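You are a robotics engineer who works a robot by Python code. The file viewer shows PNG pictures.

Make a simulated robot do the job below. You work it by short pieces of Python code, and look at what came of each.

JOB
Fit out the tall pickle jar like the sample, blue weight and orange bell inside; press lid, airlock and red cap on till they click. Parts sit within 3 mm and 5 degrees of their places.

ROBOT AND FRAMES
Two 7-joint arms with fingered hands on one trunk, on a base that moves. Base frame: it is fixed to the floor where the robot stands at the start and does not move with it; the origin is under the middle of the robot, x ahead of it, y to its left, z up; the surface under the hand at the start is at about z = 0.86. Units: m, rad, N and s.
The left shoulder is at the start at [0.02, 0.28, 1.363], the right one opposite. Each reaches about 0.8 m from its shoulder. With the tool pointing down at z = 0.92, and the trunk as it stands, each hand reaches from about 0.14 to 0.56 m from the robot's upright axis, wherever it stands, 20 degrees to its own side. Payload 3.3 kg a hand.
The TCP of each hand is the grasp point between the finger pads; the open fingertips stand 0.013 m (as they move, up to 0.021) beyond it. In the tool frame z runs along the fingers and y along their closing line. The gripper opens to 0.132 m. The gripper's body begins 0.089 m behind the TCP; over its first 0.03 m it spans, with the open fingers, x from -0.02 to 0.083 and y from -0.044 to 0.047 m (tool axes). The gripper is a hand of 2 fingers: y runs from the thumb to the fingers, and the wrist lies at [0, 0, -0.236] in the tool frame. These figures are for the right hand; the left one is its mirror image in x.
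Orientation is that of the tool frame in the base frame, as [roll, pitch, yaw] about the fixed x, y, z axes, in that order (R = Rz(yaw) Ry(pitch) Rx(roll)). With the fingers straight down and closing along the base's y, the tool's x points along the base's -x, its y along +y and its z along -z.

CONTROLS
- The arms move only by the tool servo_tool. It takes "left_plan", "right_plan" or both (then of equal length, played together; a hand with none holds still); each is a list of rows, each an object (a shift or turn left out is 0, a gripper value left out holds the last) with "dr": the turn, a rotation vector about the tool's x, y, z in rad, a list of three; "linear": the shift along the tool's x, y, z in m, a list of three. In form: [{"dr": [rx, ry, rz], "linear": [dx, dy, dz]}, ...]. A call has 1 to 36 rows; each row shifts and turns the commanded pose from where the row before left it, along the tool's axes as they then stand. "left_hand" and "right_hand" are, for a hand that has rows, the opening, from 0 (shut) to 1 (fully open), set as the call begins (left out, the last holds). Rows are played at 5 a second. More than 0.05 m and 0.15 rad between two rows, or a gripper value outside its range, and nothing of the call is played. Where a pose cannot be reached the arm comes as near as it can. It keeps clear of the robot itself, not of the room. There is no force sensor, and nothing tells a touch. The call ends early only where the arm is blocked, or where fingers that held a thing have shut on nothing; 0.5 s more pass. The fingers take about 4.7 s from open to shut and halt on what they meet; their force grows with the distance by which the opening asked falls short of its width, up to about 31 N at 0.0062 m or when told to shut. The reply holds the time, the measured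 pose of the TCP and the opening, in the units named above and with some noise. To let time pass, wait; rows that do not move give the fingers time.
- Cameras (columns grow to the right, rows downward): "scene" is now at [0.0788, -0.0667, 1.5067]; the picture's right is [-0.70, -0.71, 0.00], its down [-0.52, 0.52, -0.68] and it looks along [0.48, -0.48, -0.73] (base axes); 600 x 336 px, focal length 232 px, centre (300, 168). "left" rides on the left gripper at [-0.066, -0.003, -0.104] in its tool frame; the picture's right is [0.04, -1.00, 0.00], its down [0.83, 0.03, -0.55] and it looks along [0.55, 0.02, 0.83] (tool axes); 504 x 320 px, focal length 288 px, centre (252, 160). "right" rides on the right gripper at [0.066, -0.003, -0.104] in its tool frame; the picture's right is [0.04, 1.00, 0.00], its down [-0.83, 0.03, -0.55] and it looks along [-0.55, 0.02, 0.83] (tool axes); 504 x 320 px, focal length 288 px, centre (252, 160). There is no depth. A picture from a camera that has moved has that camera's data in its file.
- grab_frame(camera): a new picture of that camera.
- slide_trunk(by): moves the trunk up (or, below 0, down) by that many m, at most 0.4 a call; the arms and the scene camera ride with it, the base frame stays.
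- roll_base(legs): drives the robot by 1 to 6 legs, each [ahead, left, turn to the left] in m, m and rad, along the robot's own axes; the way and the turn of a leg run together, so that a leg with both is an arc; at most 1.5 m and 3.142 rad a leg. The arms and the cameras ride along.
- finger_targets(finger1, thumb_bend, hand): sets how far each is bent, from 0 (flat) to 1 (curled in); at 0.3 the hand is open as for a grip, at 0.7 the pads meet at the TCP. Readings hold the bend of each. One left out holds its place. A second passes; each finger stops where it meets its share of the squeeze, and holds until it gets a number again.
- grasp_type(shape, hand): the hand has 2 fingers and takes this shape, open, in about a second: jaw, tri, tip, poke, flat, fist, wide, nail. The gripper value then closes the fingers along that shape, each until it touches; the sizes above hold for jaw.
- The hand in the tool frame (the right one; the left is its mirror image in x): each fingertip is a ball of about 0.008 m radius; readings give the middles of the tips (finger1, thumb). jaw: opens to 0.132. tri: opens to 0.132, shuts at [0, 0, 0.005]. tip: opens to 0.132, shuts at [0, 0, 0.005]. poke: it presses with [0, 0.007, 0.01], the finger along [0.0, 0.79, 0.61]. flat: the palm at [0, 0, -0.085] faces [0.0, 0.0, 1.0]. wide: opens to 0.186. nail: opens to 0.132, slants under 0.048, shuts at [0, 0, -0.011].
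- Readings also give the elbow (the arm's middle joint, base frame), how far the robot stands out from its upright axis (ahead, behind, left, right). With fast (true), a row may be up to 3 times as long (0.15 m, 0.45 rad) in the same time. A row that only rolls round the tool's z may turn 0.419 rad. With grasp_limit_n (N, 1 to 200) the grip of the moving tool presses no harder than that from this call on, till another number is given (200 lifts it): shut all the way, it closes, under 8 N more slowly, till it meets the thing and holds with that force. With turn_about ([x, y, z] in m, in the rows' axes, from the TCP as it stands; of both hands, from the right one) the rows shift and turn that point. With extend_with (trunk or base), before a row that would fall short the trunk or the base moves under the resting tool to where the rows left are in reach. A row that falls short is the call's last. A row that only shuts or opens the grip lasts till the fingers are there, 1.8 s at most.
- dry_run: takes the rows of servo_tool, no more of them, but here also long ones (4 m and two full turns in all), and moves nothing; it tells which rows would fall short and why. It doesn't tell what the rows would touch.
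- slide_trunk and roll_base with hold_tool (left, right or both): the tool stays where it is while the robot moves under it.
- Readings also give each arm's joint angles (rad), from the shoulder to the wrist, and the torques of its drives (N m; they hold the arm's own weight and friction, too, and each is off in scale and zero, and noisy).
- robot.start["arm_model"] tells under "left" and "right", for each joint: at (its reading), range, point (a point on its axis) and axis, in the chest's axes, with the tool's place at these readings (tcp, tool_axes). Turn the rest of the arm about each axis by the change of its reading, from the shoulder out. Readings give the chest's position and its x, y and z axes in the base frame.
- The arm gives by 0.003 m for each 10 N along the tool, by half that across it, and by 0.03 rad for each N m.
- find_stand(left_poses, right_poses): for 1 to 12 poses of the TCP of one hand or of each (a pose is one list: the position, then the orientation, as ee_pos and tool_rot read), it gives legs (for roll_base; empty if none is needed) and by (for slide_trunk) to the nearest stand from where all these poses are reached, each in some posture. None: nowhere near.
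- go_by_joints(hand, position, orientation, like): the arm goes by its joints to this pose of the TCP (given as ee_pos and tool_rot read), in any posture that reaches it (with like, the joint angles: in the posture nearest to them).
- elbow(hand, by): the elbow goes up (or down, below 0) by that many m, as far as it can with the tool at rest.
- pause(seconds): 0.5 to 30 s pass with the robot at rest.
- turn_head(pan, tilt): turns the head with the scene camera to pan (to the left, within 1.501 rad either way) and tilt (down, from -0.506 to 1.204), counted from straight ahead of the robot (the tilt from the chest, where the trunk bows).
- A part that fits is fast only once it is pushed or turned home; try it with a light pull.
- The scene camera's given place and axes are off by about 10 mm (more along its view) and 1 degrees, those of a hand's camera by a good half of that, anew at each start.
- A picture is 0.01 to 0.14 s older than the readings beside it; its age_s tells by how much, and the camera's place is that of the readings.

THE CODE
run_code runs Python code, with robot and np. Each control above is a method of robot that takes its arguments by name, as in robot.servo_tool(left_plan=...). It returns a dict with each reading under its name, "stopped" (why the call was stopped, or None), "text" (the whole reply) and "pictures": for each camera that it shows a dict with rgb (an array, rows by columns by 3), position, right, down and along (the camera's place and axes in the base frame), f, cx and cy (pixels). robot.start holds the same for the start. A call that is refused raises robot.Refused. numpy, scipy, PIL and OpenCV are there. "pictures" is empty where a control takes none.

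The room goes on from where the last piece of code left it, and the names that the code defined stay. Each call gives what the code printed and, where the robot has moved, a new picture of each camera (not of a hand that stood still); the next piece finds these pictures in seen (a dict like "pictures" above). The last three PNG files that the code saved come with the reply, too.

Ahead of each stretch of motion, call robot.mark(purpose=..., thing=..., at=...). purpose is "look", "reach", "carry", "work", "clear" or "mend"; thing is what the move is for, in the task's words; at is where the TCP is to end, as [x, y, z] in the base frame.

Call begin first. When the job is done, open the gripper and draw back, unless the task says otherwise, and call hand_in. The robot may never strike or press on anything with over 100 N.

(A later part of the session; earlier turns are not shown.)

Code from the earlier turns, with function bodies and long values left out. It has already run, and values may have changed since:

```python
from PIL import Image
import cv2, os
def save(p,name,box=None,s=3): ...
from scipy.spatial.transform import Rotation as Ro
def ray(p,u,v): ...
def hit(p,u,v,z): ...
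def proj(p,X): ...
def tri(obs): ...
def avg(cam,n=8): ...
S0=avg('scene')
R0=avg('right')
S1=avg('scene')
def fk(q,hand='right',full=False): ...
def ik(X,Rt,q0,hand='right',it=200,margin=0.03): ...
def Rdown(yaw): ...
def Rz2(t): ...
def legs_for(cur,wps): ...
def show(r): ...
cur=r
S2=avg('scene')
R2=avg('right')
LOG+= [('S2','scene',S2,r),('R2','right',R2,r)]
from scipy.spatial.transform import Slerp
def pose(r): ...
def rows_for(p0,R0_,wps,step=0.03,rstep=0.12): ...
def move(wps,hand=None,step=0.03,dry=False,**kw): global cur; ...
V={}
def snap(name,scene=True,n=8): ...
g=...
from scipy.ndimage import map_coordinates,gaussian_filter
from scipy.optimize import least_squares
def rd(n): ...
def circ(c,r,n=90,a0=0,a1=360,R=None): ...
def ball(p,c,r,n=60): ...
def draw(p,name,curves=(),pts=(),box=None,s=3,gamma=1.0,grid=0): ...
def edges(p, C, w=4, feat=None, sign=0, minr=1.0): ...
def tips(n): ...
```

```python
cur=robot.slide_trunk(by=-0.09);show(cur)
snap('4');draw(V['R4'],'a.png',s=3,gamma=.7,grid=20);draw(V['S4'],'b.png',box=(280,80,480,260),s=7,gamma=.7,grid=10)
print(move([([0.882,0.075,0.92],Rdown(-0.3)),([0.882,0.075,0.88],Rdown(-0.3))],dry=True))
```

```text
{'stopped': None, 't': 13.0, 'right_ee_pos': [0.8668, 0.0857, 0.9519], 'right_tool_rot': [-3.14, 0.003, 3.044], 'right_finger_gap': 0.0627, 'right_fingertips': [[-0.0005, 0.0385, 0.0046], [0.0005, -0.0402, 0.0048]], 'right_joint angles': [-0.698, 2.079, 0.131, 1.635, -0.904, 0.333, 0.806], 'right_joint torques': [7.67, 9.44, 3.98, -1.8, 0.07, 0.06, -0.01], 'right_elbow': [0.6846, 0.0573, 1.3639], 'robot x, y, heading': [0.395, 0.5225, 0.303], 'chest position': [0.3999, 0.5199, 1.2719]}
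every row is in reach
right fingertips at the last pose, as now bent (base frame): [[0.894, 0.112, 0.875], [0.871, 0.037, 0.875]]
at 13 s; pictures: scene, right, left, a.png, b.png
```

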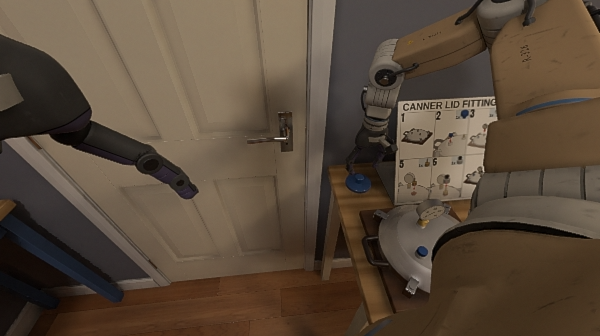

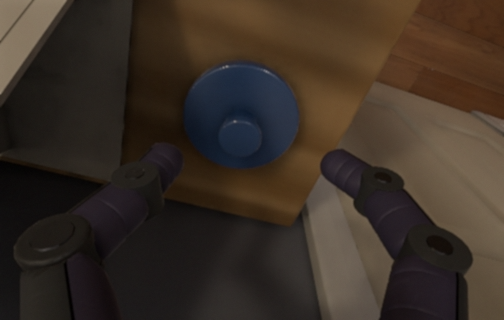

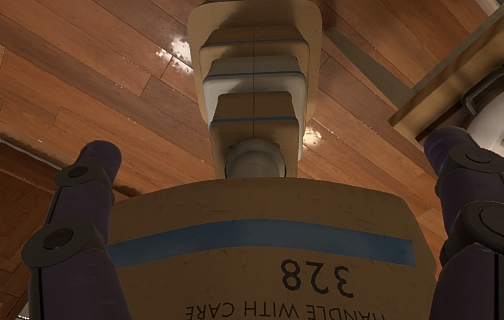

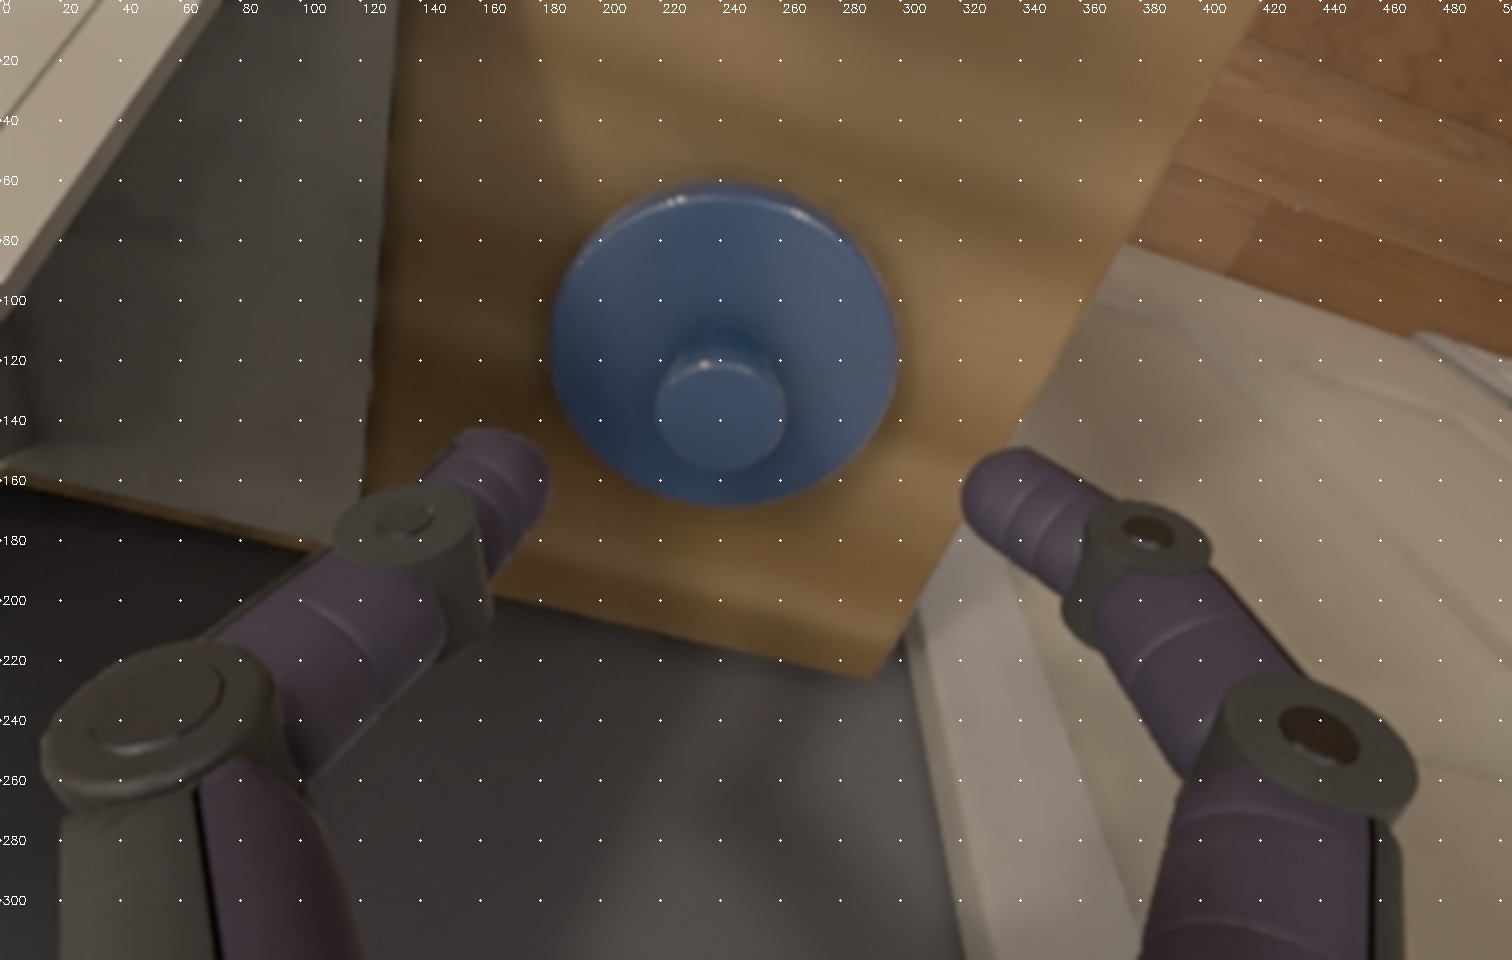

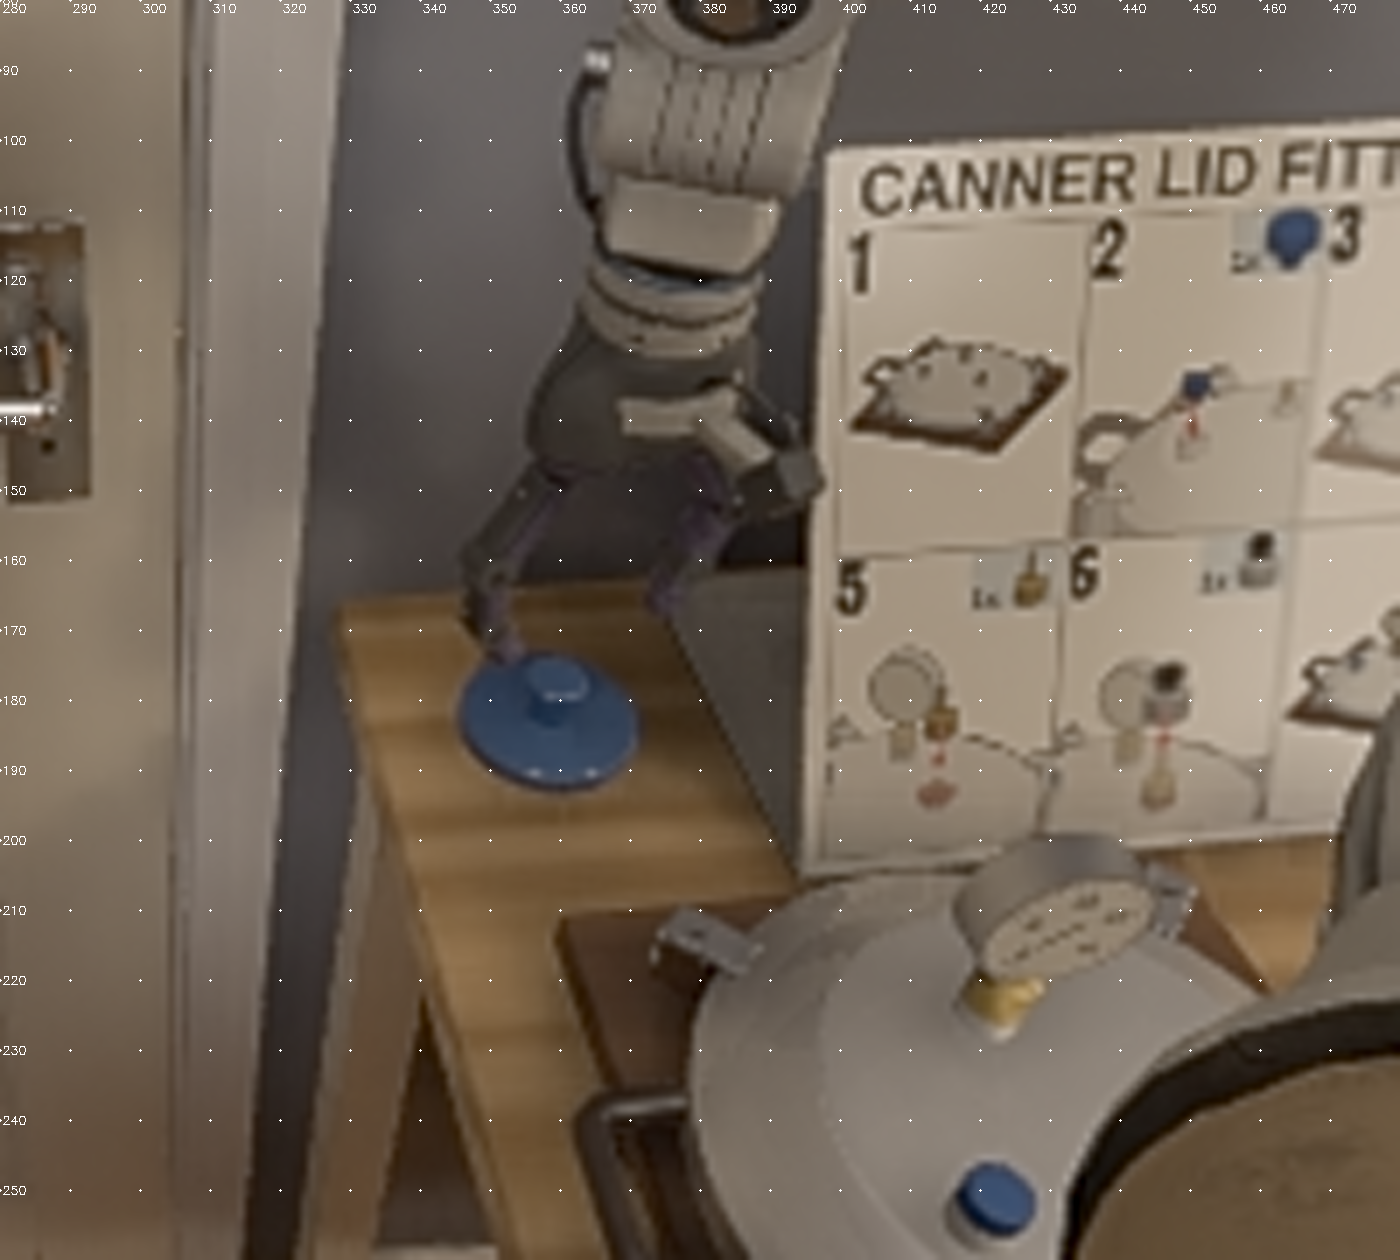

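```python
PT={}
def add(n,**kw):
    PT.setdefault(n,{}).update({k:np.array(v,float) for k,v in kw.items()})
t3=lambda u,v:(u/3,v/3)
s3=lambda u,v:(280+u/6,80+v/6)
s4=lambda u,v:(280+u/7,80+v/7)
add('knob',R2=(70+540/14,228/14),R3=(100+722/5,20+340/5),R4=t3(721,415),S2=(335+597/30,185+300/30),S3=s3(446,689),S4=s4(558,680),S1=t3(962,250),S0=(80+415/16,165+398/16))
add('corner',R2=t3(415,319),R3=t3(851,515),R4=t3(871,681),S2=t3(978,550),S3=s3(271,620),S4=s4(337,605),S0=(80+172/16,165+272/16))
add('foot',R2=t3(83,77),R3=t3(451,398),S2=t3(1105,541),S3=s3(525,600))
add('key',R2=t3(607,606),S4=s4(48,445))
add('pl1',R2=t3(585,543),S2=t3(881,511),S4=s4(91,497))
add('pl2',R2=t3(648,582),S2=t3(846,513),S4=s4(8,502))
add('pl3',R2=t3(512,803),S2=t3(878,408),S4=s4(84,224))
add('pl4',R2=t3(605,843),S2=t3(840,410))
add('hinge',R2=t3(1038,433),R3=t3(1375,310),R4=t3(1412,334),S2=t3(527,862))
add('cap',S0=(240+385/6,40+1048/6),S1=t3(1352,680),R0=t3(893,147))
add('grom',S0=(240+360/6,40+732/6),S1=t3(1479,535),R0=t3(597,469))
add('pa',S0=t3(653,771),S1=t3(1057,570),R0=t3(1406,318))
add('pb',S0=t3(765,728),S1=t3(1162,619),R0=t3(1232,231))
add('pc',S0=t3(738,636),S1=t3(1198,532),R0=t3(1091,417))
add('redw',S0=t3(673,725),S1=t3(1098,552),R0=t3(1337,358))
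add('btop',S2=t3(1168,388),S1=t3(1066,62),S3=s3(655,296),S4=s4(827,151))
add('bbot',S2=t3(1162,667),S1=t3(983,328),S0=t3(405,622),S4=s4(804,873))
add('bbotR',S1=t3(1322,465),R0=t3(820,561))
add('btopR',S1=t3(1509,178),S0=t3(716,267))
add('blue',S0=t3(304,766),S1=t3(880,374),S2=t3(1227,804),S4=s4(997,1195))
add('c1',S0=t3(155,995),S1=t3(738,437))
add('sq1',R0=t3(848,618),S1=t3(1318,441),S0=t3(762,506))
add('sq2',R0=t3(958,648),S1=t3(1247,413),S0=t3(696,521))
add('sq3',R0=t3(828,736),S0=t3(744,441))
add('sq4',R0=t3(945,768),S1=t3(1280,352),S0=t3(682,455))
# known points: (view, X, uv, sigma px)
KN=[]
for n,f,t,s in [('R3',(339,167),(165.5,160.5),3),('R4',(339,167),(165.5,160.5),3),('R2',(411.5,171),(88.5,160),4),('S2',t3(902,516),t3(1028,428),1),('S4',s4(510,648),s4(664,598),1),('S3',s3(428,555),s3(570,513),1),('S0',(240+392/6,40+670/6),(240+650/6,40+497/6),1)]:
    T=tips(n);KN+=[(n,T[0],np.array(f),s),(n,T[1],np.array(t),s)]
def corr(p,d,e=None):
    A=np.c_[p['right'],p['down'],p['along']];U,_,Wt=np.linalg.svd(A);A=U@Wt
    if e is not None:d=d+e
    q=dict(p);q['position']=p['position']+A@d[:3];B=A@cv2.Rodrigues(np.array(d[3:6]))[0]
    q['right'],q['down'],q['along']=B.T;return q
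def hitN(p,uv,z):
    d=p['along']+np.outer((uv[:,0]-p['cx'])/p['f'],p['right'])+np.outer((uv[:,1]-p['cy'])/p['f'],p['down'])
    return p['position']+d*((z-p['position'][2])/d[:,2])[:,None]
def cres(p,uv,c,r):
    H=hitN(p,uv,c[2]);e=H-c;e/=np.linalg.norm(e,axis=1)[:,None];Q=c+r*e;T=np.c_[-e[:,1],e[:,0],0*e[:,0]]
    q=proj(p,Q);t=proj(p,Q+1e-4*T)-q;t/=np.linalg.norm(t,axis=1)[:,None]
    return (uv-q)[:,0]*t[:,1]-(uv-q)[:,1]*t[:,0]
CI={} # name: dict(init=[x,y,z,r], obs={view:uv})
CAL={'R':np.zeros(6),'S':np.zeros(6)};VE={};XP={}
def C(n): return corr(V[n],CAL[n[0]],VE.get(n))
from scipy.sparse import lil_matrix
def ba(verbose=True):
    vs=sorted({v for o in PT.values() for v in o}|{v for c in CI.values() for v in c['obs']}|{k[0] for k in KN})
    pn=list(PT);cn=list(CI);iv={v:12+6*i for i,v in enumerate(vs)};o=12+6*len(vs);ip={n:o+3*i for i,n in enumerate(pn)};o+=3*len(pn);ic={n:o+4*i for i,n in enumerate(cn)}
    x0=np.r_[CAL['R'],CAL['S'],np.concatenate([VE.get(v,np.zeros(6)) for v in vs]),np.concatenate([tri([(C(v),*uv) for v,uv in PT[n].items()])[0] for n in pn]),np.ravel([CI[n]['init'] for n in cn])]
    byv={v:([ip[n] for n in pn if v in PT[n]],np.array([PT[n][v] for n in pn if v in PT[n]]),np.array([0.4 if n.startswith('_') else 0.7 for n in pn if v in PT[n]])) for v in vs}
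    def f(x):
        out=[x[:6]/[.005,.005,.007,.01,.01,.01],x[6:12]/[.01,.01,.015,.017,.017,.017],(x[12:12+6*len(vs)].reshape(-1,6)/[.0005,.0005,.0005,.0015,.0015,.0015]).ravel()]
        cs={v:corr(V[v],x[:6] if v[0]=='R' else x[6:12],x[iv[v]:iv[v]+6]) for v in vs}
        for v in vs:
            ii,uv,sg=byv[v]
            if ii: out.append(((proj(cs[v],x[np.array(ii)[:,None]+np.arange(3)])-uv)/sg[:,None]).ravel())
        for v,X,uv,s in KN: out.append((proj(cs[v],X)-uv)/s)
        for n in cn:
            for v,uv in CI[n]['obs'].items(): out.append(cres(cs[v],uv,x[ic[n]:ic[n]+3],x[ic[n]+3])/(0.4*np.sqrt(max(1,len(uv)/8))))
        return np.concatenate(out)
    s=least_squares(f,x0,loss='soft_l1',f_scale=1.5,x_scale=0.001,max_nfev=30);x=s.x
    sd=np.sqrt(np.diag(np.linalg.pinv(s.jac.T@s.jac)))
    CAL['R'],CAL['S']=x[:6],x[6:12]
    for v in vs:VE[v]=x[iv[v]:iv[v]+6]
    for n in pn:XP[n]=x[ip[n]:ip[n]+3]
    for n in cn:CI[n]['init']=x[ic[n]:ic[n]+4];print(n,CI[n]['init'],sd[ic[n]:ic[n]+4],{v:round(float(np.std(cres(C(v),uv,CI[n]['init'][:3],CI[n]['init'][3]))),2) for v,uv in CI[n]['obs'].items()})
    print('R',x[:6],sd[:6]);print('S',x[6:12],sd[6:12]);print('cost',s.cost,len(s.fun)-len(x))
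    if verbose:
        for n in pn:
            if n[0]!='_':print(n,XP[n],{v:(proj(C(v),XP[n])-uv).round(1).tolist() for v,uv in PT[n].items()})
        for v,X,uv,s_ in KN:print(v,(proj(C(v),X)-uv).round(1),end='; ')
ba()
```

```text
R [ 0.0002 -0.0086 -0.0026 -0.0123 -0.0061  0.0015] [0.0011 0.0009 0.0016 0.0033 0.0049 0.0031]
S [-0.0098 -0.0045  0.0067  0.004  -0.0152 -0.0094] [0.0021 0.0025 0.0021 0.0036 0.0026 0.002 ]
cost 30.68352249826875 119
knob [0.8847 0.0755 0.8927] {'R2': [0.1, 0.0], 'R3': [0.3, 0.1], 'R4': [-0.3, -0.1], 'S2': [0.1, 0.1], 'S3': [0.2, 0.3], 'S4': [-0.1, 0.1], 'S1': [-0.2, -0.5], 'S0': [0.1, -0.3]}
corner [1.0082 0.1137 0.8572] {'R2': [-0.0, 0.0], 'R3': [0.0, 0.2], 'R4': [0.2, -0.5], 'S2': [-0.0, -0.5], 'S3': [0.4, -0.5], 'S4': [-0.2, -0.4], 'S0': [0.1, -0.1]}
foot [ 0.9403 -0.0349  0.8625] {'R2': [-0.5, 0.3], 'R3': [0.3, -0.4], 'S2': [-0.3, 0.0], 'S3': [0.1, 0.4]}
key [1.0659 0.2449 0.9644] {'R2': [0.0, 0.1], 'S4': [0.1, 0.1]}
pl1 [1.0588 0.2271 0.9322] {'R2': [0.0, -0.1], 'S2': [-0.2, -0.3], 'S4': [0.0, 0.0]}
pl2 [1.0757 0.2638 0.9293] {'R2': [0.0, 0.2], 'S2': [0.4, -0.1], 'S4': [-0.1, 0.3]}
pl3 [1.0601 0.2261 1.0792] {'R2': [-0.0, -0.1], 'S2': [-0.1, 0.3], 'S4': [-0.1, -0.5]}
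pl4 [1.0752 0.2633 1.0777] {'R2': [-0.1, 0.2], 'S2': [0.1, 0.8]}
hinge [1.3295 0.9156 0.0128] {'R2': [-0.0, -0.5], 'R3': [-0.0, -0.1], 'R4': [0.1, 1.2], 'S2': [0.1, 0.6]}
cap [ 0.3686 -0.3438  0.8673] {'S0': [-0.2, -0.1], 'S1': [-0.0, -0.0], 'R0': [-0.0, -0.1]}
grom [ 0.5353 -0.4841  0.8839] {'S0': [-0.4, -0.1], 'S1': [0.1, 0.0], 'R0': [-0.0, -0.1]}
pa [ 0.4412 -0.0762  0.864 ] {'S0': [-0.4, -0.2], 'S1': [0.1, -0.4], 'R0': [-0.1, -0.5]}
pb [ 0.4021 -0.1775  0.8631] {'S0': [0.2, -0.1], 'S1': [-0.1, 0.4], 'R0': [0.0, 0.2]}
pc [ 0.5064 -0.218   0.8624] {'S0': [0.1, 0.2], 'S1': [0.0, 0.5], 'R0': [0.0, 0.4]}
redw [ 0.4578 -0.1128  0.8794] {'S0': [-0.1, -0.1], 'S1': [0.0, 0.0], 'R0': [-0.0, -0.1]}
btop [ 0.9016 -0.0186  1.1236] {'S2': [0.1, 0.2], 'S1': [0.3, -0.6], 'S3': [-0.3, 0.2], 'S4': [0.1, 0.2]}
bbot [0.7616 0.0344 0.8697] {'S2': [-0.1, -1.3], 'S1': [-0.6, 0.5], 'S0': [0.2, 1.3], 'S4': [0.3, -0.7]}
bbotR [ 0.6142 -0.357   0.8613] {'S1': [-0.1, 1.0], 'R0': [-0.0, 0.4]}
btopR [ 0.7636 -0.419   1.1148] {'S1': [0.0, 0.1], 'S0': [-0.1, -0.2]}
blue [0.6046 0.1311 0.9383] {'S0': [-0.2, -0.2], 'S1': [0.4, -0.0], 'S2': [-0.0, 0.2], 'S4': [-0.0, 0.2]}
c1 [0.569  0.3004 0.8389] {'S0': [-0.1, -0.2], 'S1': [-0.0, 0.3]}
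sq1 [ 0.6281 -0.3409  0.8918] {'R0': [0.1, -1.2], 'S1': [0.1, -0.6], 'S0': [-0.5, -1.9]}
sq2 [ 0.6573 -0.2698  0.8877] {'R0': [0.0, 0.1], 'S1': [-0.5, -0.0], 'S0': [0.6, -0.3]}
sq3 [ 0.6618 -0.3542  0.9544] {'R0': [-0.1, 0.3], 'S0': [0.2, 0.8]}
sq4 [ 0.6896 -0.2844  0.952 ] {'R0': [-0.1, 0.2], 'S1': [0.5, -0.1], 'S0': [-0.3, 2.2]}
R3 [-2.3  2. ]; R3 [-1.2  1.2]; R4 [-0.6  0.1]; R4 [ 0.3 -0.8]; R2 [ 3.7 -2.6]; R2 [ 5.2 -1.1]; S2 [ 0.7 -0.4]; S2 [-0.1  0.3]; S4 [-0.4 -0.2]; S4 [0.4 0.5]; S3 [ 0.6 -0.9]; S3 [-0.3 -0.3]; S0 [ 0.3 -0.1]; S0 [-0.7  0.4];
at 13 s; pictures: none, as the robot has not moved
```

```python
blue=lambda a:(a[...,2]-a[...,0])/(a.sum(-1)+20)*200
def fitc(obs,init,fix={}):
    idx=[i for i in range(4) if i not in fix];x=np.array(init,float)
    for i,v in fix.items():x[i]=v
    def f(y):
        x[idx]=y;return np.concatenate([cres(p,uv,x[:3],x[3]) for p,uv in obs])
    s=least_squares(f,x[idx],loss='soft_l1',f_scale=0.4,x_scale=0.001);x[idx]=s.x
    return x.copy(),round(float(np.median(np.abs(s.fun))),2)
x=[0.8847,0.0755,0.866,0.04]
for k in range(2):
    E={n:edges(C(n),circ(x[:3],x[3],40,a0,a1),4,blue,-1) for n,a0,a1 in [('R2',-140,30),('R3',-100,80),('R4',-100,80),('S4',-130,30)]}
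    x,e=fitc([(C(n),uv) for n,uv in E.items()],x);print(x,e)
CI['disc']=dict(init=x,obs=E)
y=[0.8847,0.0755,0.8927,0.013]
for k in range(2):
    E2={n:edges(C(n),circ(y[:3],y[3],30,a0,a1),2,minr=.4) for n,a0,a1 in [('R2',-140,30),('R3',-100,80),('R4',-100,80)]}
    y,e=fitc([(C(n),uv) for n,uv in E2.items()],y);print(y,e)
cv=[circ(x[:3],x[3]),circ([x[0],x[1],0.857],x[3]),circ(y[:3],y[3],40),circ(x[:3],0.01,30)]
draw(C('R4'),'a.png',cv,box=(170,50,310,180),s=8,gamma=.6)
draw(C('S4'),'b.png',cv,box=(340,165,380,200),s=25,gamma=.6)
```

```text
[0.8852 0.0753 0.868  0.0419] 0.16
[0.8851 0.0754 0.8685 0.0418] 0.16
[0.885  0.0756 0.8927 0.0138] 0.18
[0.8849 0.0757 0.8929 0.0138] 0.19
at 13 s; pictures: a.png, b.png
```

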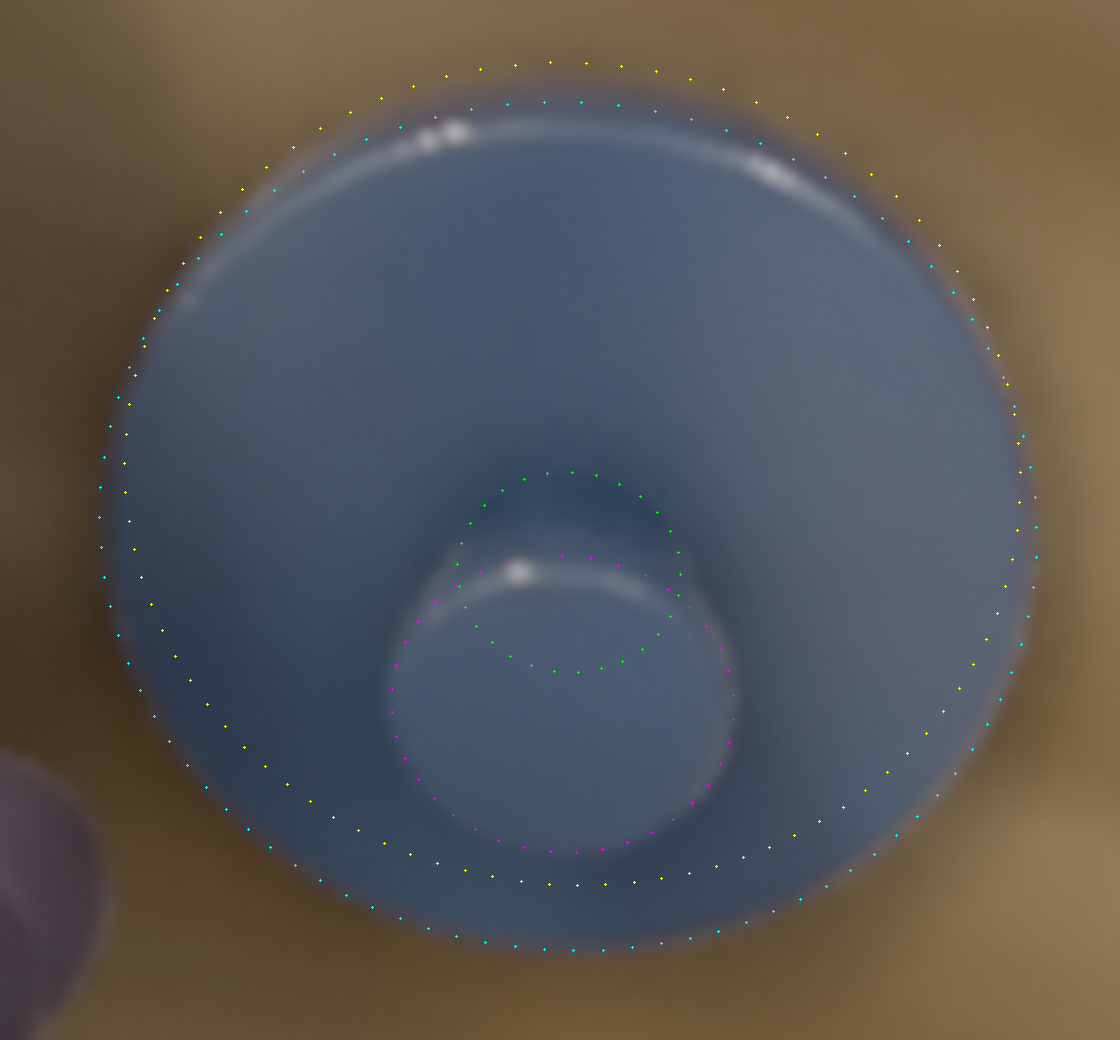

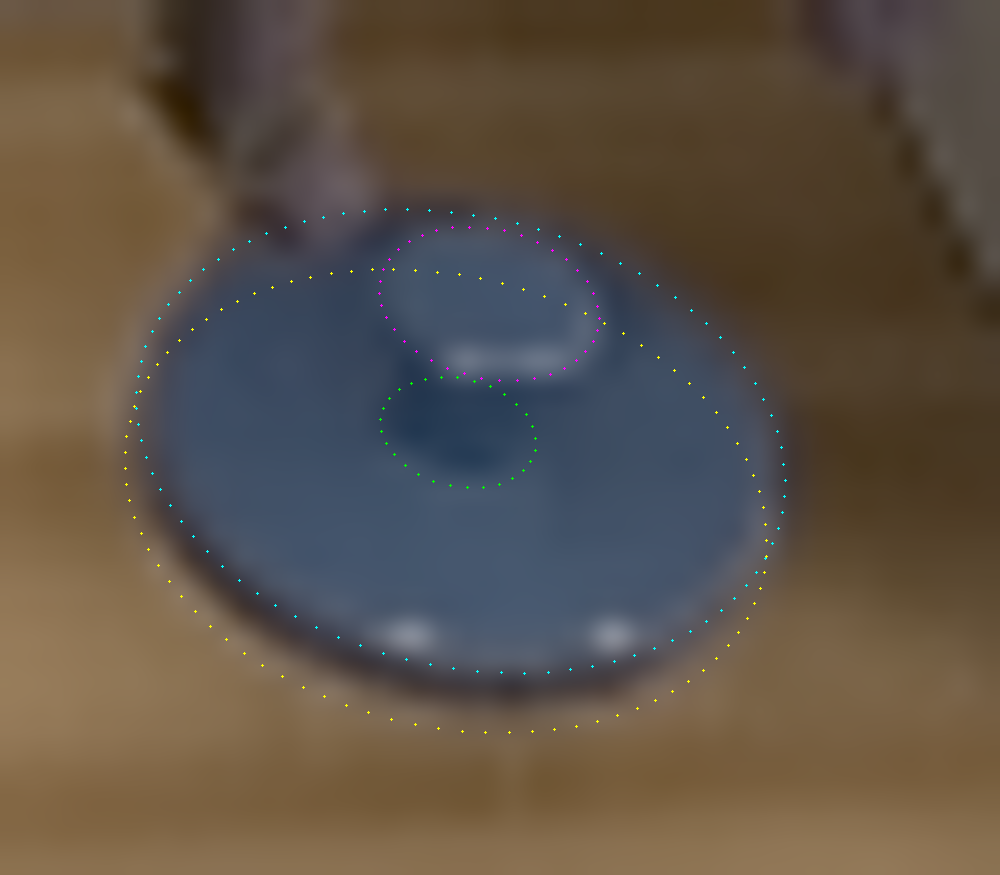

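```python
CI['knobc']=dict(init=y,obs=E2)
robot.mark(purpose='reach',thing='blue weight',at=[0.885,0.076,0.885])
move([([0.885,0.076,0.915],Rdown(-0.3),0.02),([0.885,0.076,0.885],Rdown(-0.3),0.012)],hand=0.35)
snap('5');draw(C('R5'),'a.png',cv+[ball(C('R5'),t,0.008) for t in tips('R5')],s=3,gamma=.7)
```

```text
{'stopped': None, 't': 14.6, 'right_ee_pos': [0.8859, 0.0762, 0.8874], 'right_tool_rot': [3.14, -0.005, 2.838], 'right_finger_gap': 0.0453, 'right_fingertips': [[-0.0002, 0.0308, 0.0045], [-0.0001, -0.031, 0.0054]], 'right_joint angles': [-1.072, 2.107, 0.265, 1.426, -0.723, 0.356, 0.993], 'right_joint torques': [7.19, 4.96, 2.82, -1.18, 0.21, -0.1, 0.03], 'right_elbow': [0.7177, 0.0693, 1.3223], 'robot x, y, heading': [0.395, 0.5225, 0.303], 'chest position': [0.3998, 0.5202, 1.2719]}
err mm [0.9 0.2 2.4] rot [ 0.003   0.0043 -0.0036]
at 15 s; pictures: scene, right, a.png
```

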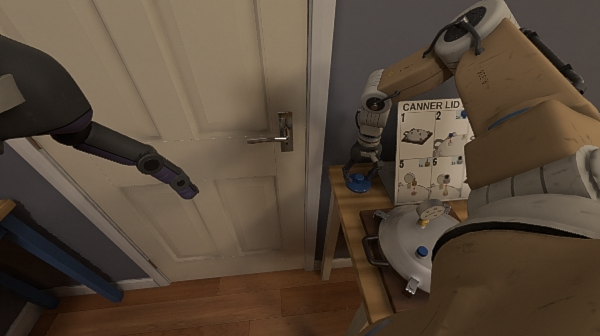

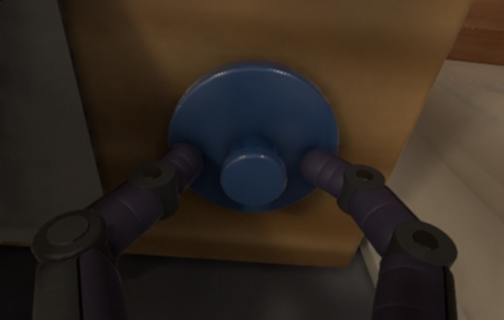

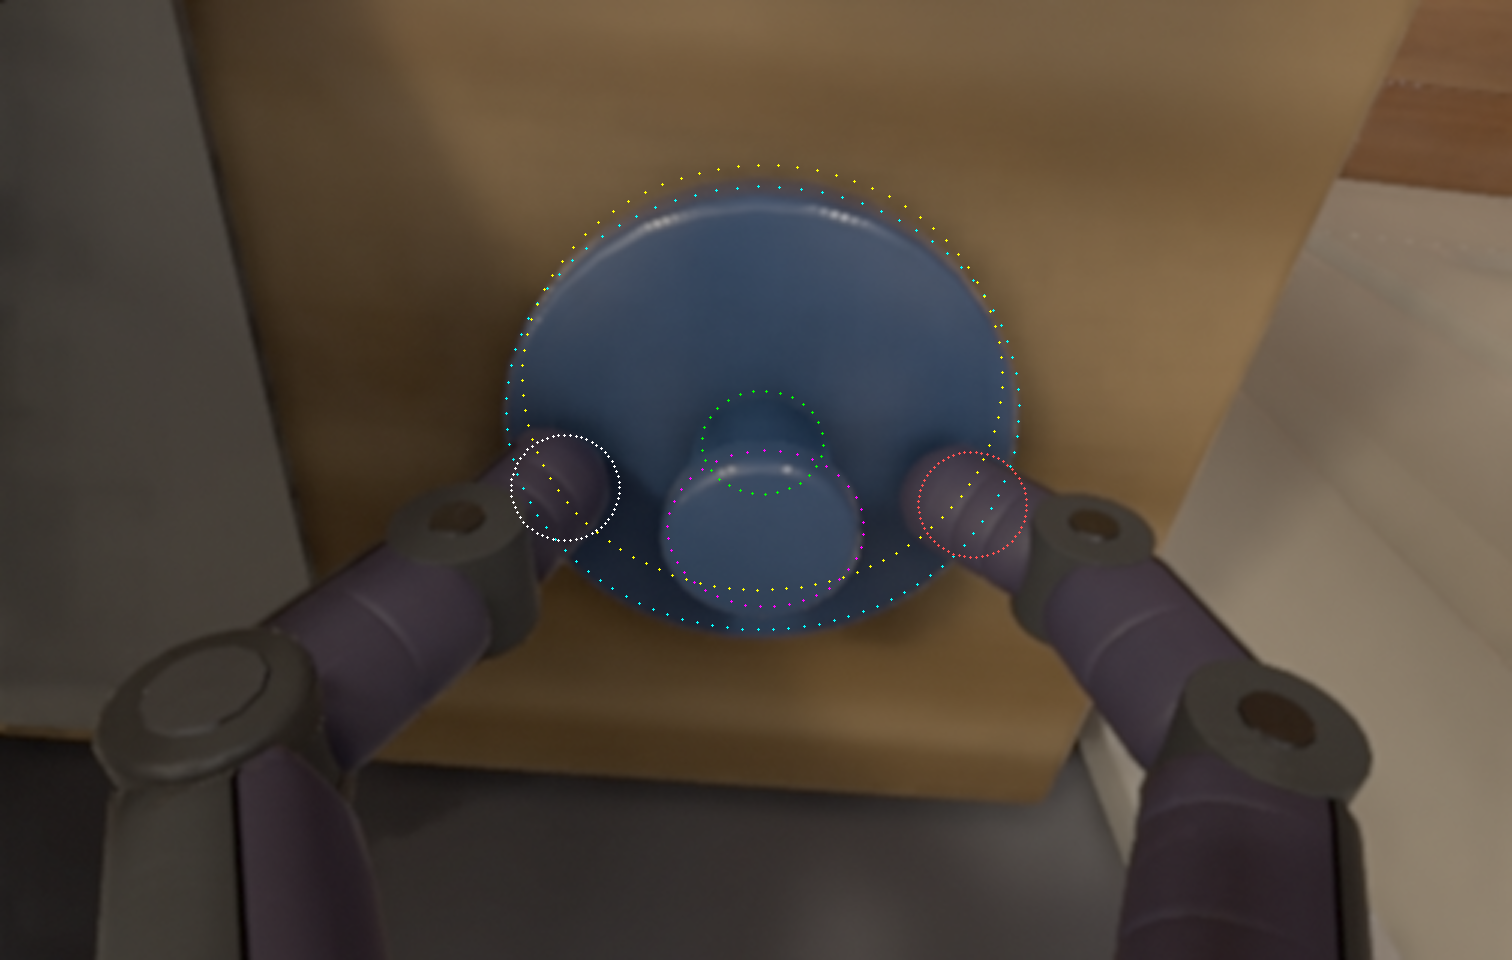

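```python
def grip(v,n=1,**kw):
    global cur
    cur=robot.servo_tool(right_plan=[{'linear':[0,0,0],'dr':[0,0,0]}]*n,right_hand=float(v),**kw);show(cur);print('bend',cur.get('right_bend'))
grip(0,2,grasp_limit_n=18)
snap('6');draw(C('R6'),'a.png',cv+[ball(C('R6'),t,0.008) for t in tips('R6')],s=3,gamma=.7)
print(cur['text'])
```

```text
{'stopped': None, 't': 16.5, 'right_ee_pos': [0.8844, 0.0749, 0.8865], 'right_tool_rot': [-3.14, -0.005, 2.839], 'right_finger_gap': 0.0177, 'right_fingertips': [[-0.0001, 0.0178, 0.0054], [0.0001, -0.0144, 0.0041]], 'right_joint angles': [-1.072, 2.11, 0.265, 1.424, -0.724, 0.356, 0.995], 'right_joint torques': [7.66, 4.38, 2.99, -0.08, 0.46, 0.39, -0.02], 'right_elbow': [0.7187, 0.072, 1.3214], 'robot x, y, heading': [0.395, 0.5225, 0.303], 'chest position': [0.3997, 0.5201, 1.2718]}
bend [0.65, 0.66]
t: 16.5
left_ee_pos: [0.6709, 0.5855, 1.2531]
left_tool_rot: [3.14, -0.001, -2.837]
left_finger_gap: 0.132
left_shape: jaw
left_bend: [0.3, 0.3]
left_fingertips: [[0.0003, 0.0743, 0.0049], [-0.0001, -0.0753, 0.0055]]
left_joint angles: [2.763, -0.26, -1.988, 1.372, -0.93, 1.251, -1.321]
left_joint torques: [7.32, 8.21, 1.72, -4.34, -0.09, -0.1, 0.07]
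left_elbow: [0.4689, 0.7405, 1.5236]
right_ee_pos: [0.8844, 0.0749, 0.8865]
right_tool_rot: [-3.14, -0.005, 2.839]
right_finger_gap: 0.0177
right_shape: jaw
right_bend: [0.65, 0.66]
right_fingertips: [[-0.0001, 0.0178, 0.0054], [0.0001, -0.0144, 0.0041]]
right_joint angles: [-1.072, 2.11, 0.265, 1.424, -0.724, 0.356, 0.995]
right_joint torques: [7.66, 4.38, 2.99, -0.08, 0.46, 0.39, -0.02]
right_elbow: [0.7187, 0.072, 1.3214]
right joints allow a turn about the tool's z of: [2.094, -4.538]
trunk travel left (down, up): [-0.554, 0.207]
robot x, y, heading: [0.395, 0.5225, 0.303]
stands out: [0.381, 0.311, 0.341, 0.629]
chest position: [0.3997, 0.5201, 1.2718]
chest axes: [[0.9535, 0.3011, -0.0123], [-0.3011, 0.9536, 0.0024], [0.0124, 0.0014, 0.9999]]
head pan, tilt: [-0.799, 0.75]
at 17 s; pictures: scene, right, a.png
```

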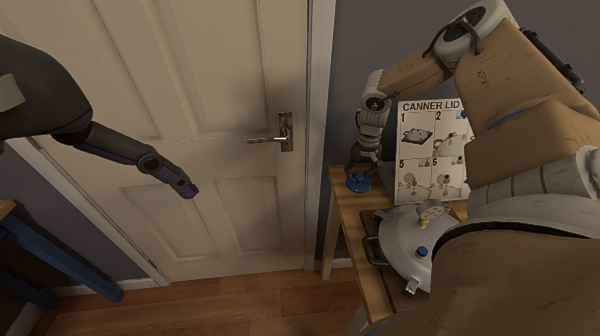

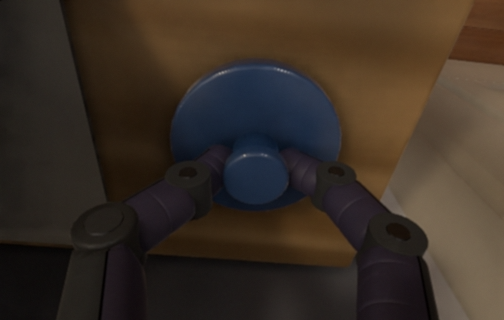

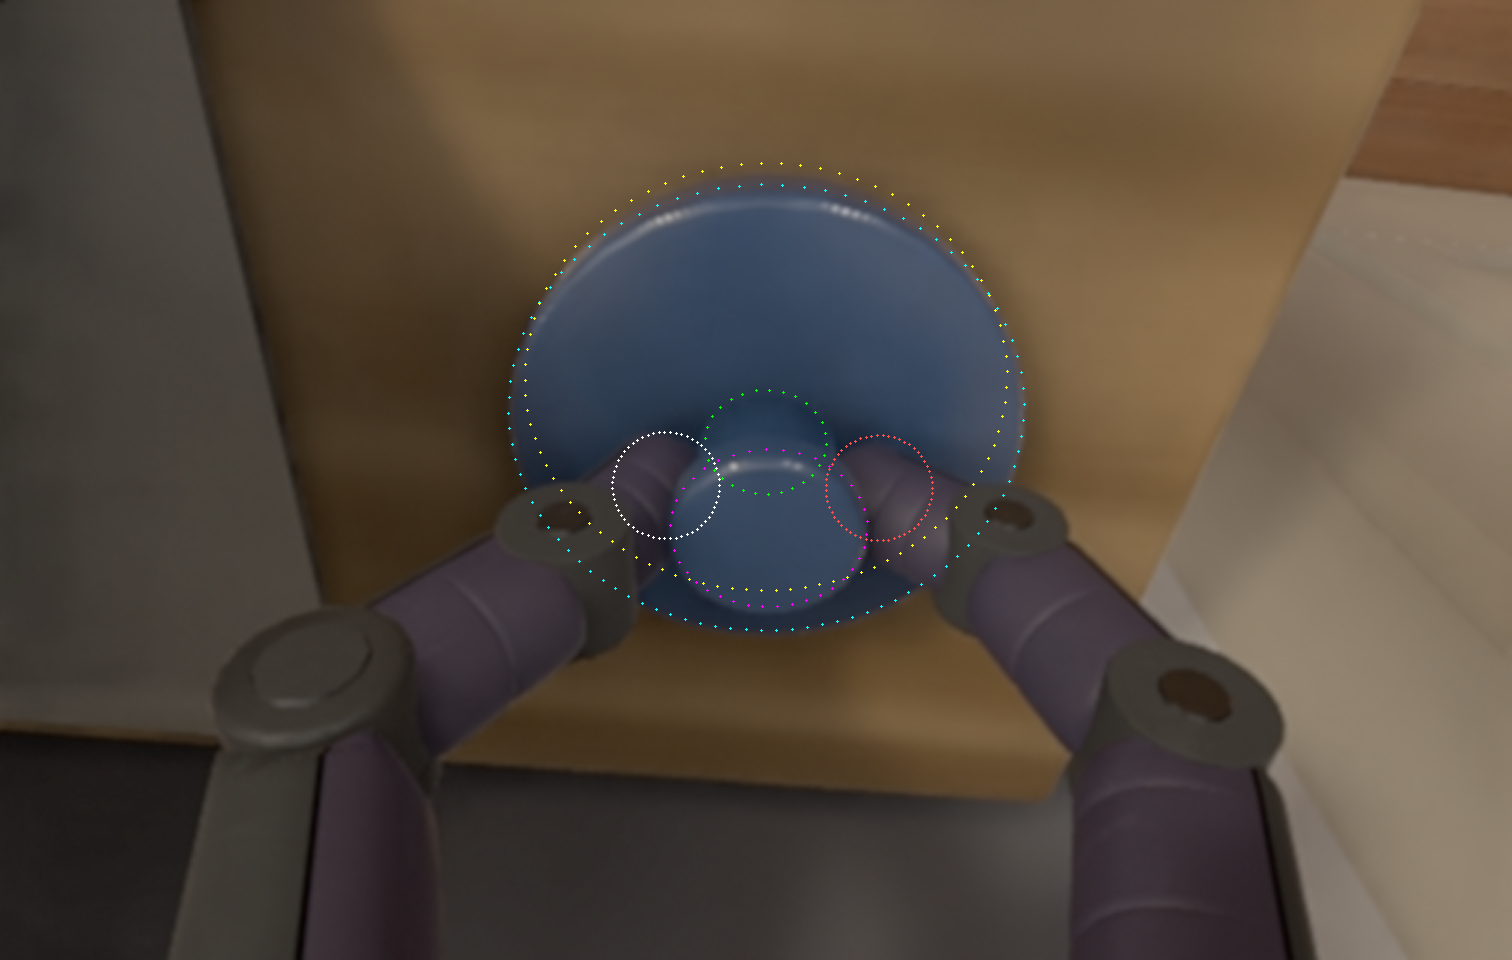

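```python
robot.mark(purpose='carry',thing='blue weight',at=[0.68,-0.51,1.05])
move([([0.8844,0.0755,0.91],Rdown(-0.3),0.012),([0.875,0.085,0.97],Rdown(-0.3),0.025),([0.83,0.12,1.03],Rdown(-0.3),0.03)])
cur=robot.slide_trunk(by=0.15);show(cur)
snap('7')
print('rim',tri([(C('S0'),240+211/6,40+397/6),(C('S1'),1580/3,307/3),(C('R0'),515/3,935/3)]))
print('jar foot front',hit(C('R0'),585/3,597/3,.86),hit(C('S0'),240+228/6,40+661/6,.86))
print('bell top',tri([(C('S0'),295+553/16,105+245/16),(C('R0'),135/3,585/3)]))
print('stand',hit(C('R0'),390/3,552/3,.868),hit(C('R0'),340/3,616/3,.868),hit(C('S1'),1600/3,464/3,.868),hit(C('S1'),1577/3,495/3,.868))
print('bean',hit(C('R0'),305/3,400/3,.86))
J=[0.682,-0.508]
cj=[circ(J+[.86],.047),circ(J+[1.05],.047)]
draw(C('S0'),'a.png',cj,box=(240,80,380,190),s=10,gamma=.7)
draw(C('R0'),'b.png',cj,box=(100,180,260,320),s=7,gamma=.7)
```

```text
{'stopped': None, 't': 18.6, 'right_ee_pos': [0.8323, 0.1218, 1.0282], 'right_tool_rot': [3.136, 0.008, 2.846], 'right_finger_gap': 0.0159, 'right_fingertips': [[-0.0001, 0.0178, 0.0054], [-0.0006, -0.0143, 0.0039]], 'right_joint angles': [-0.319, 2.051, 0.124, 1.911, -1.18, 0.34, 1.121], 'right_joint torques': [6.8, 11.2, 4.98, -1.66, 0.09, 0.04, -0.03], 'right_elbow': [0.6436, 0.0385, 1.3936], 'robot x, y, heading': [0.395, 0.5225, 0.303], 'chest position': [0.3997, 0.5199, 1.2718]}
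err mm [ 2.3  1.8 -1.8] rot [ 0.003  -0.0093  0.0044]
{'stopped': None, 't': 21.0, 'right_ee_pos': [0.8302, 0.1211, 1.1774], 'right_tool_rot': [3.136, 0.003, 2.846], 'right_finger_gap': 0.0159, 'right_fingertips': [[-0.0001, 0.0178, 0.0054], [-0.0006, -0.0143, 0.0039]], 'right_joint angles': [-0.33, 2.075, 0.098, 1.909, -1.143, 0.356, 1.129], 'right_joint torques': [7.42, 11.09, 4.44, -1.41, -0.09, 0.05, -0.01], 'right_elbow': [0.6417, 0.0386, 1.5505], 'robot x, y, heading': [0.395, 0.5225, 0.303], 'chest position': [0.3984, 0.5218, 1.4208]}
rim (array([ 0.684 , -0.5042,  1.0499]), [array([-0.4, -0.8]), array([ 1.5, -0.6]), array([ 1.9, -4.2])])
jar foot front [ 0.6495 -0.5031  0.86  ] [ 0.6625 -0.483   0.86  ]
bell top (array([ 0.6372, -0.7712,  0.8761]), [array([0.1, 0.2]), array([-0.2,  0.5])])
stand [ 0.6108 -0.6152  0.868 ] [ 0.6645 -0.6574  0.868 ] [ 0.6619 -0.6498  0.868 ] [ 0.6148 -0.6115  0.868 ]
bean [ 0.5128 -0.644   0.86  ]
at 21 s; pictures: scene, right, left, a.png, b.png
```

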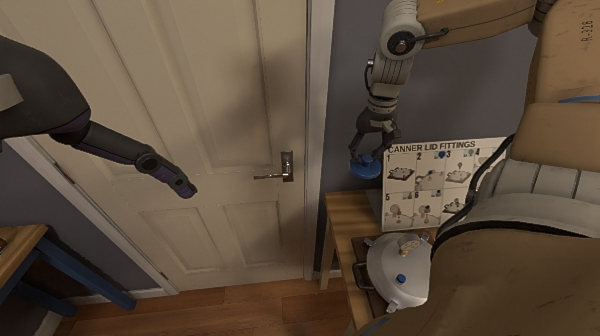

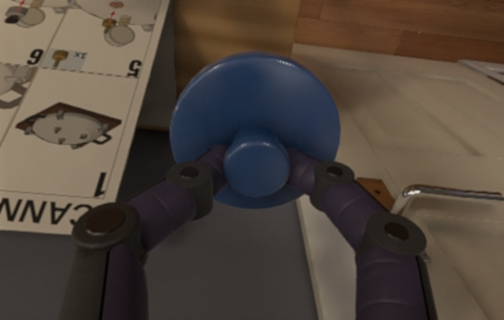

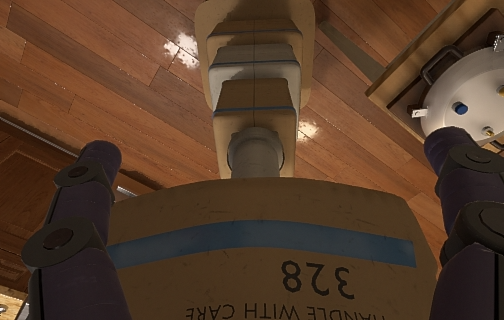

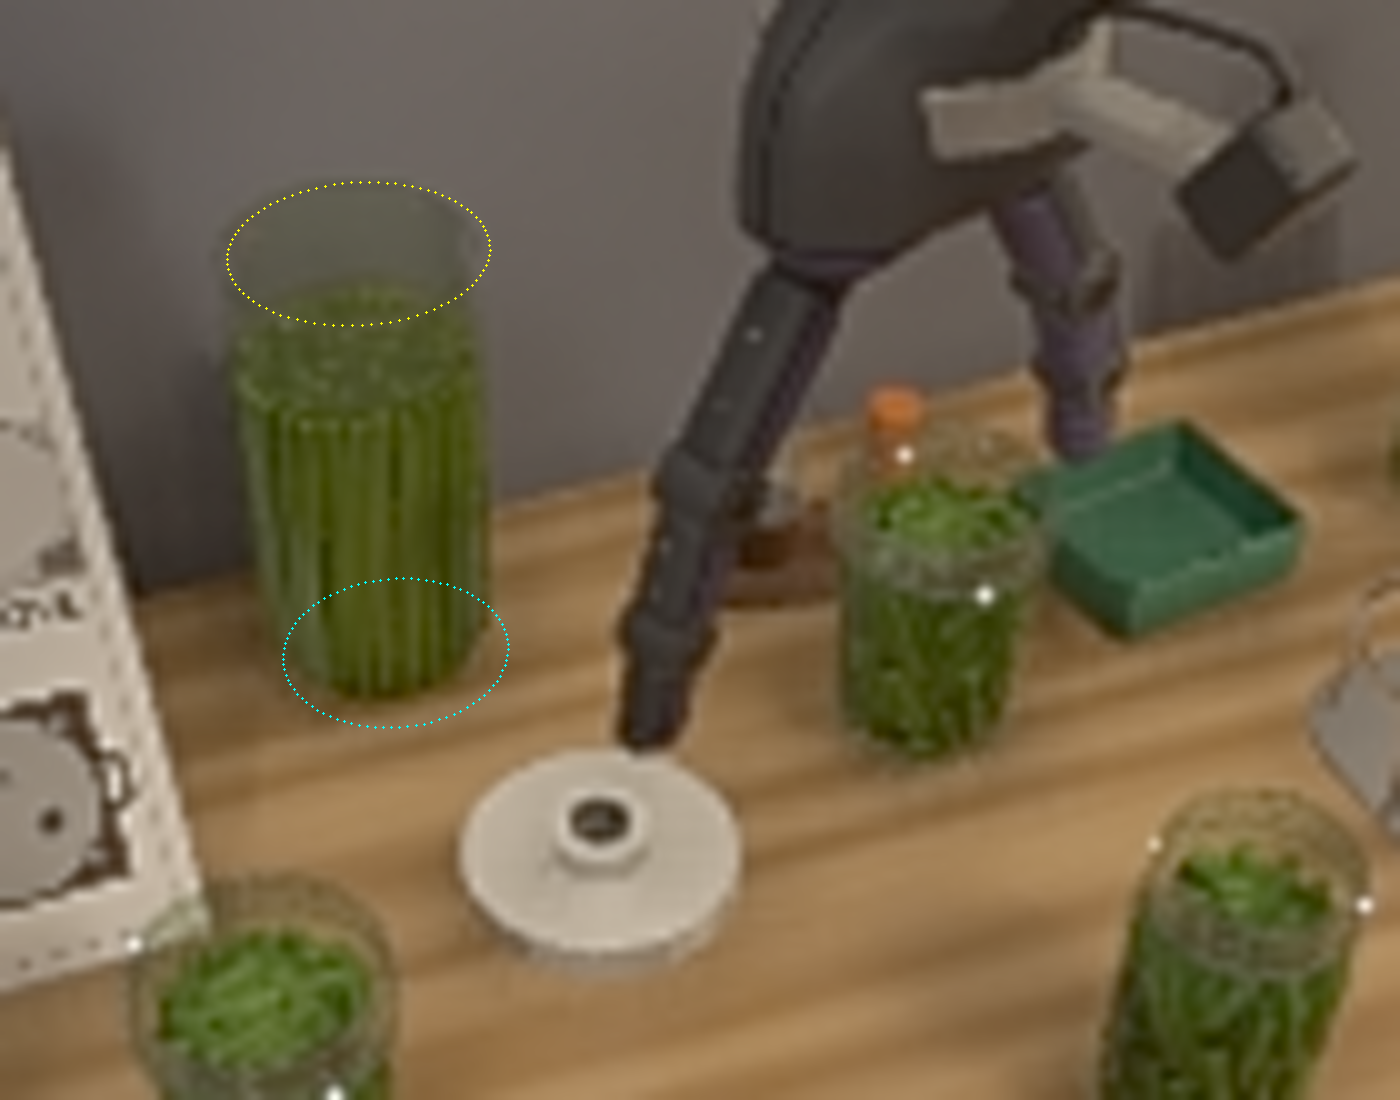

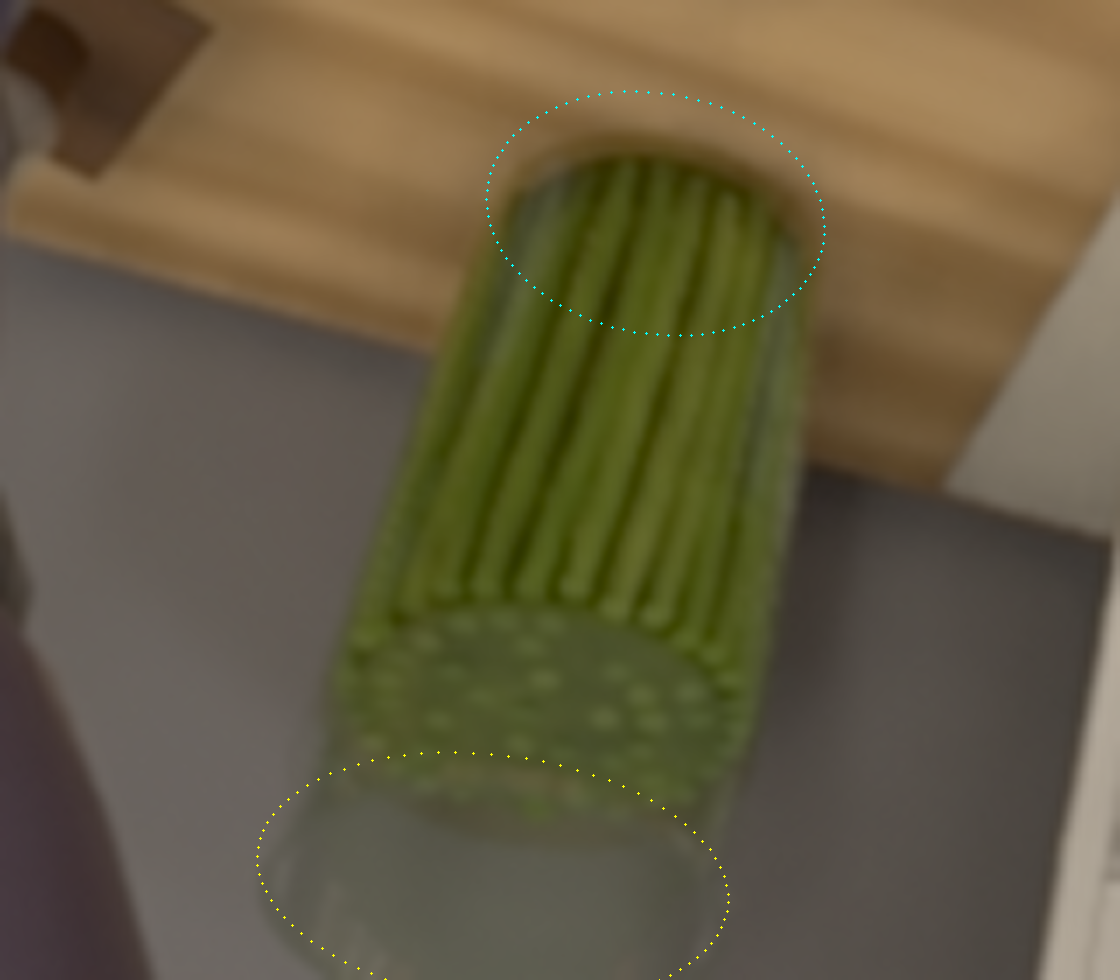

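```python
print('right leg',hit(C('S0'),1250/3,737/3,0),'left leg',hit(C('S1'),848/3,682/3,0),'edge',hit(C('R0'),985/3,0,.86),hit(C('R0'),1512/3,305/3,.86))
L=legs_for(cur['robot x, y, heading'],[(0.15,0.445,0.303),(0.101,-0.28,0.4)])
cur=robot.roll_base(legs=L);show(cur)
snap('8');draw(C('S8'),'a.png',cj,s=3,gamma=.8);draw(C('R8'),'b.png',cj,s=3,gamma=.7)
```

```text
right leg [ 0.0466 -1.1002  0.    ] left leg [0.564  0.2289 0.    ] edge [ 0.3107 -0.3117  0.86  ] [ 0.4347 -0.0228  0.86  ]
{'stopped': None, 't': 27.8, 'right_ee_pos': [0.5726, -0.6379, 1.1785], 'right_tool_rot': [3.135, 0.003, 2.942], 'right_finger_gap': 0.0159, 'right_fingertips': [[-0.0001, 0.0178, 0.0054], [-0.0006, -0.0143, 0.0039]], 'right_joint angles': [-0.332, 2.079, 0.099, 1.908, -1.143, 0.358, 1.129], 'right_joint torques': [7.36, 10.2, 4.44, -2.02, -0.08, -0.1, -0.03], 'right_elbow': [0.39, -0.7346, 1.5487], 'robot x, y, heading': [0.0964, -0.2753, 0.401], 'chest position': [0.1024, -0.2818, 1.4213]}
at 28 s; pictures: scene, right, left, a.png, b.png
```

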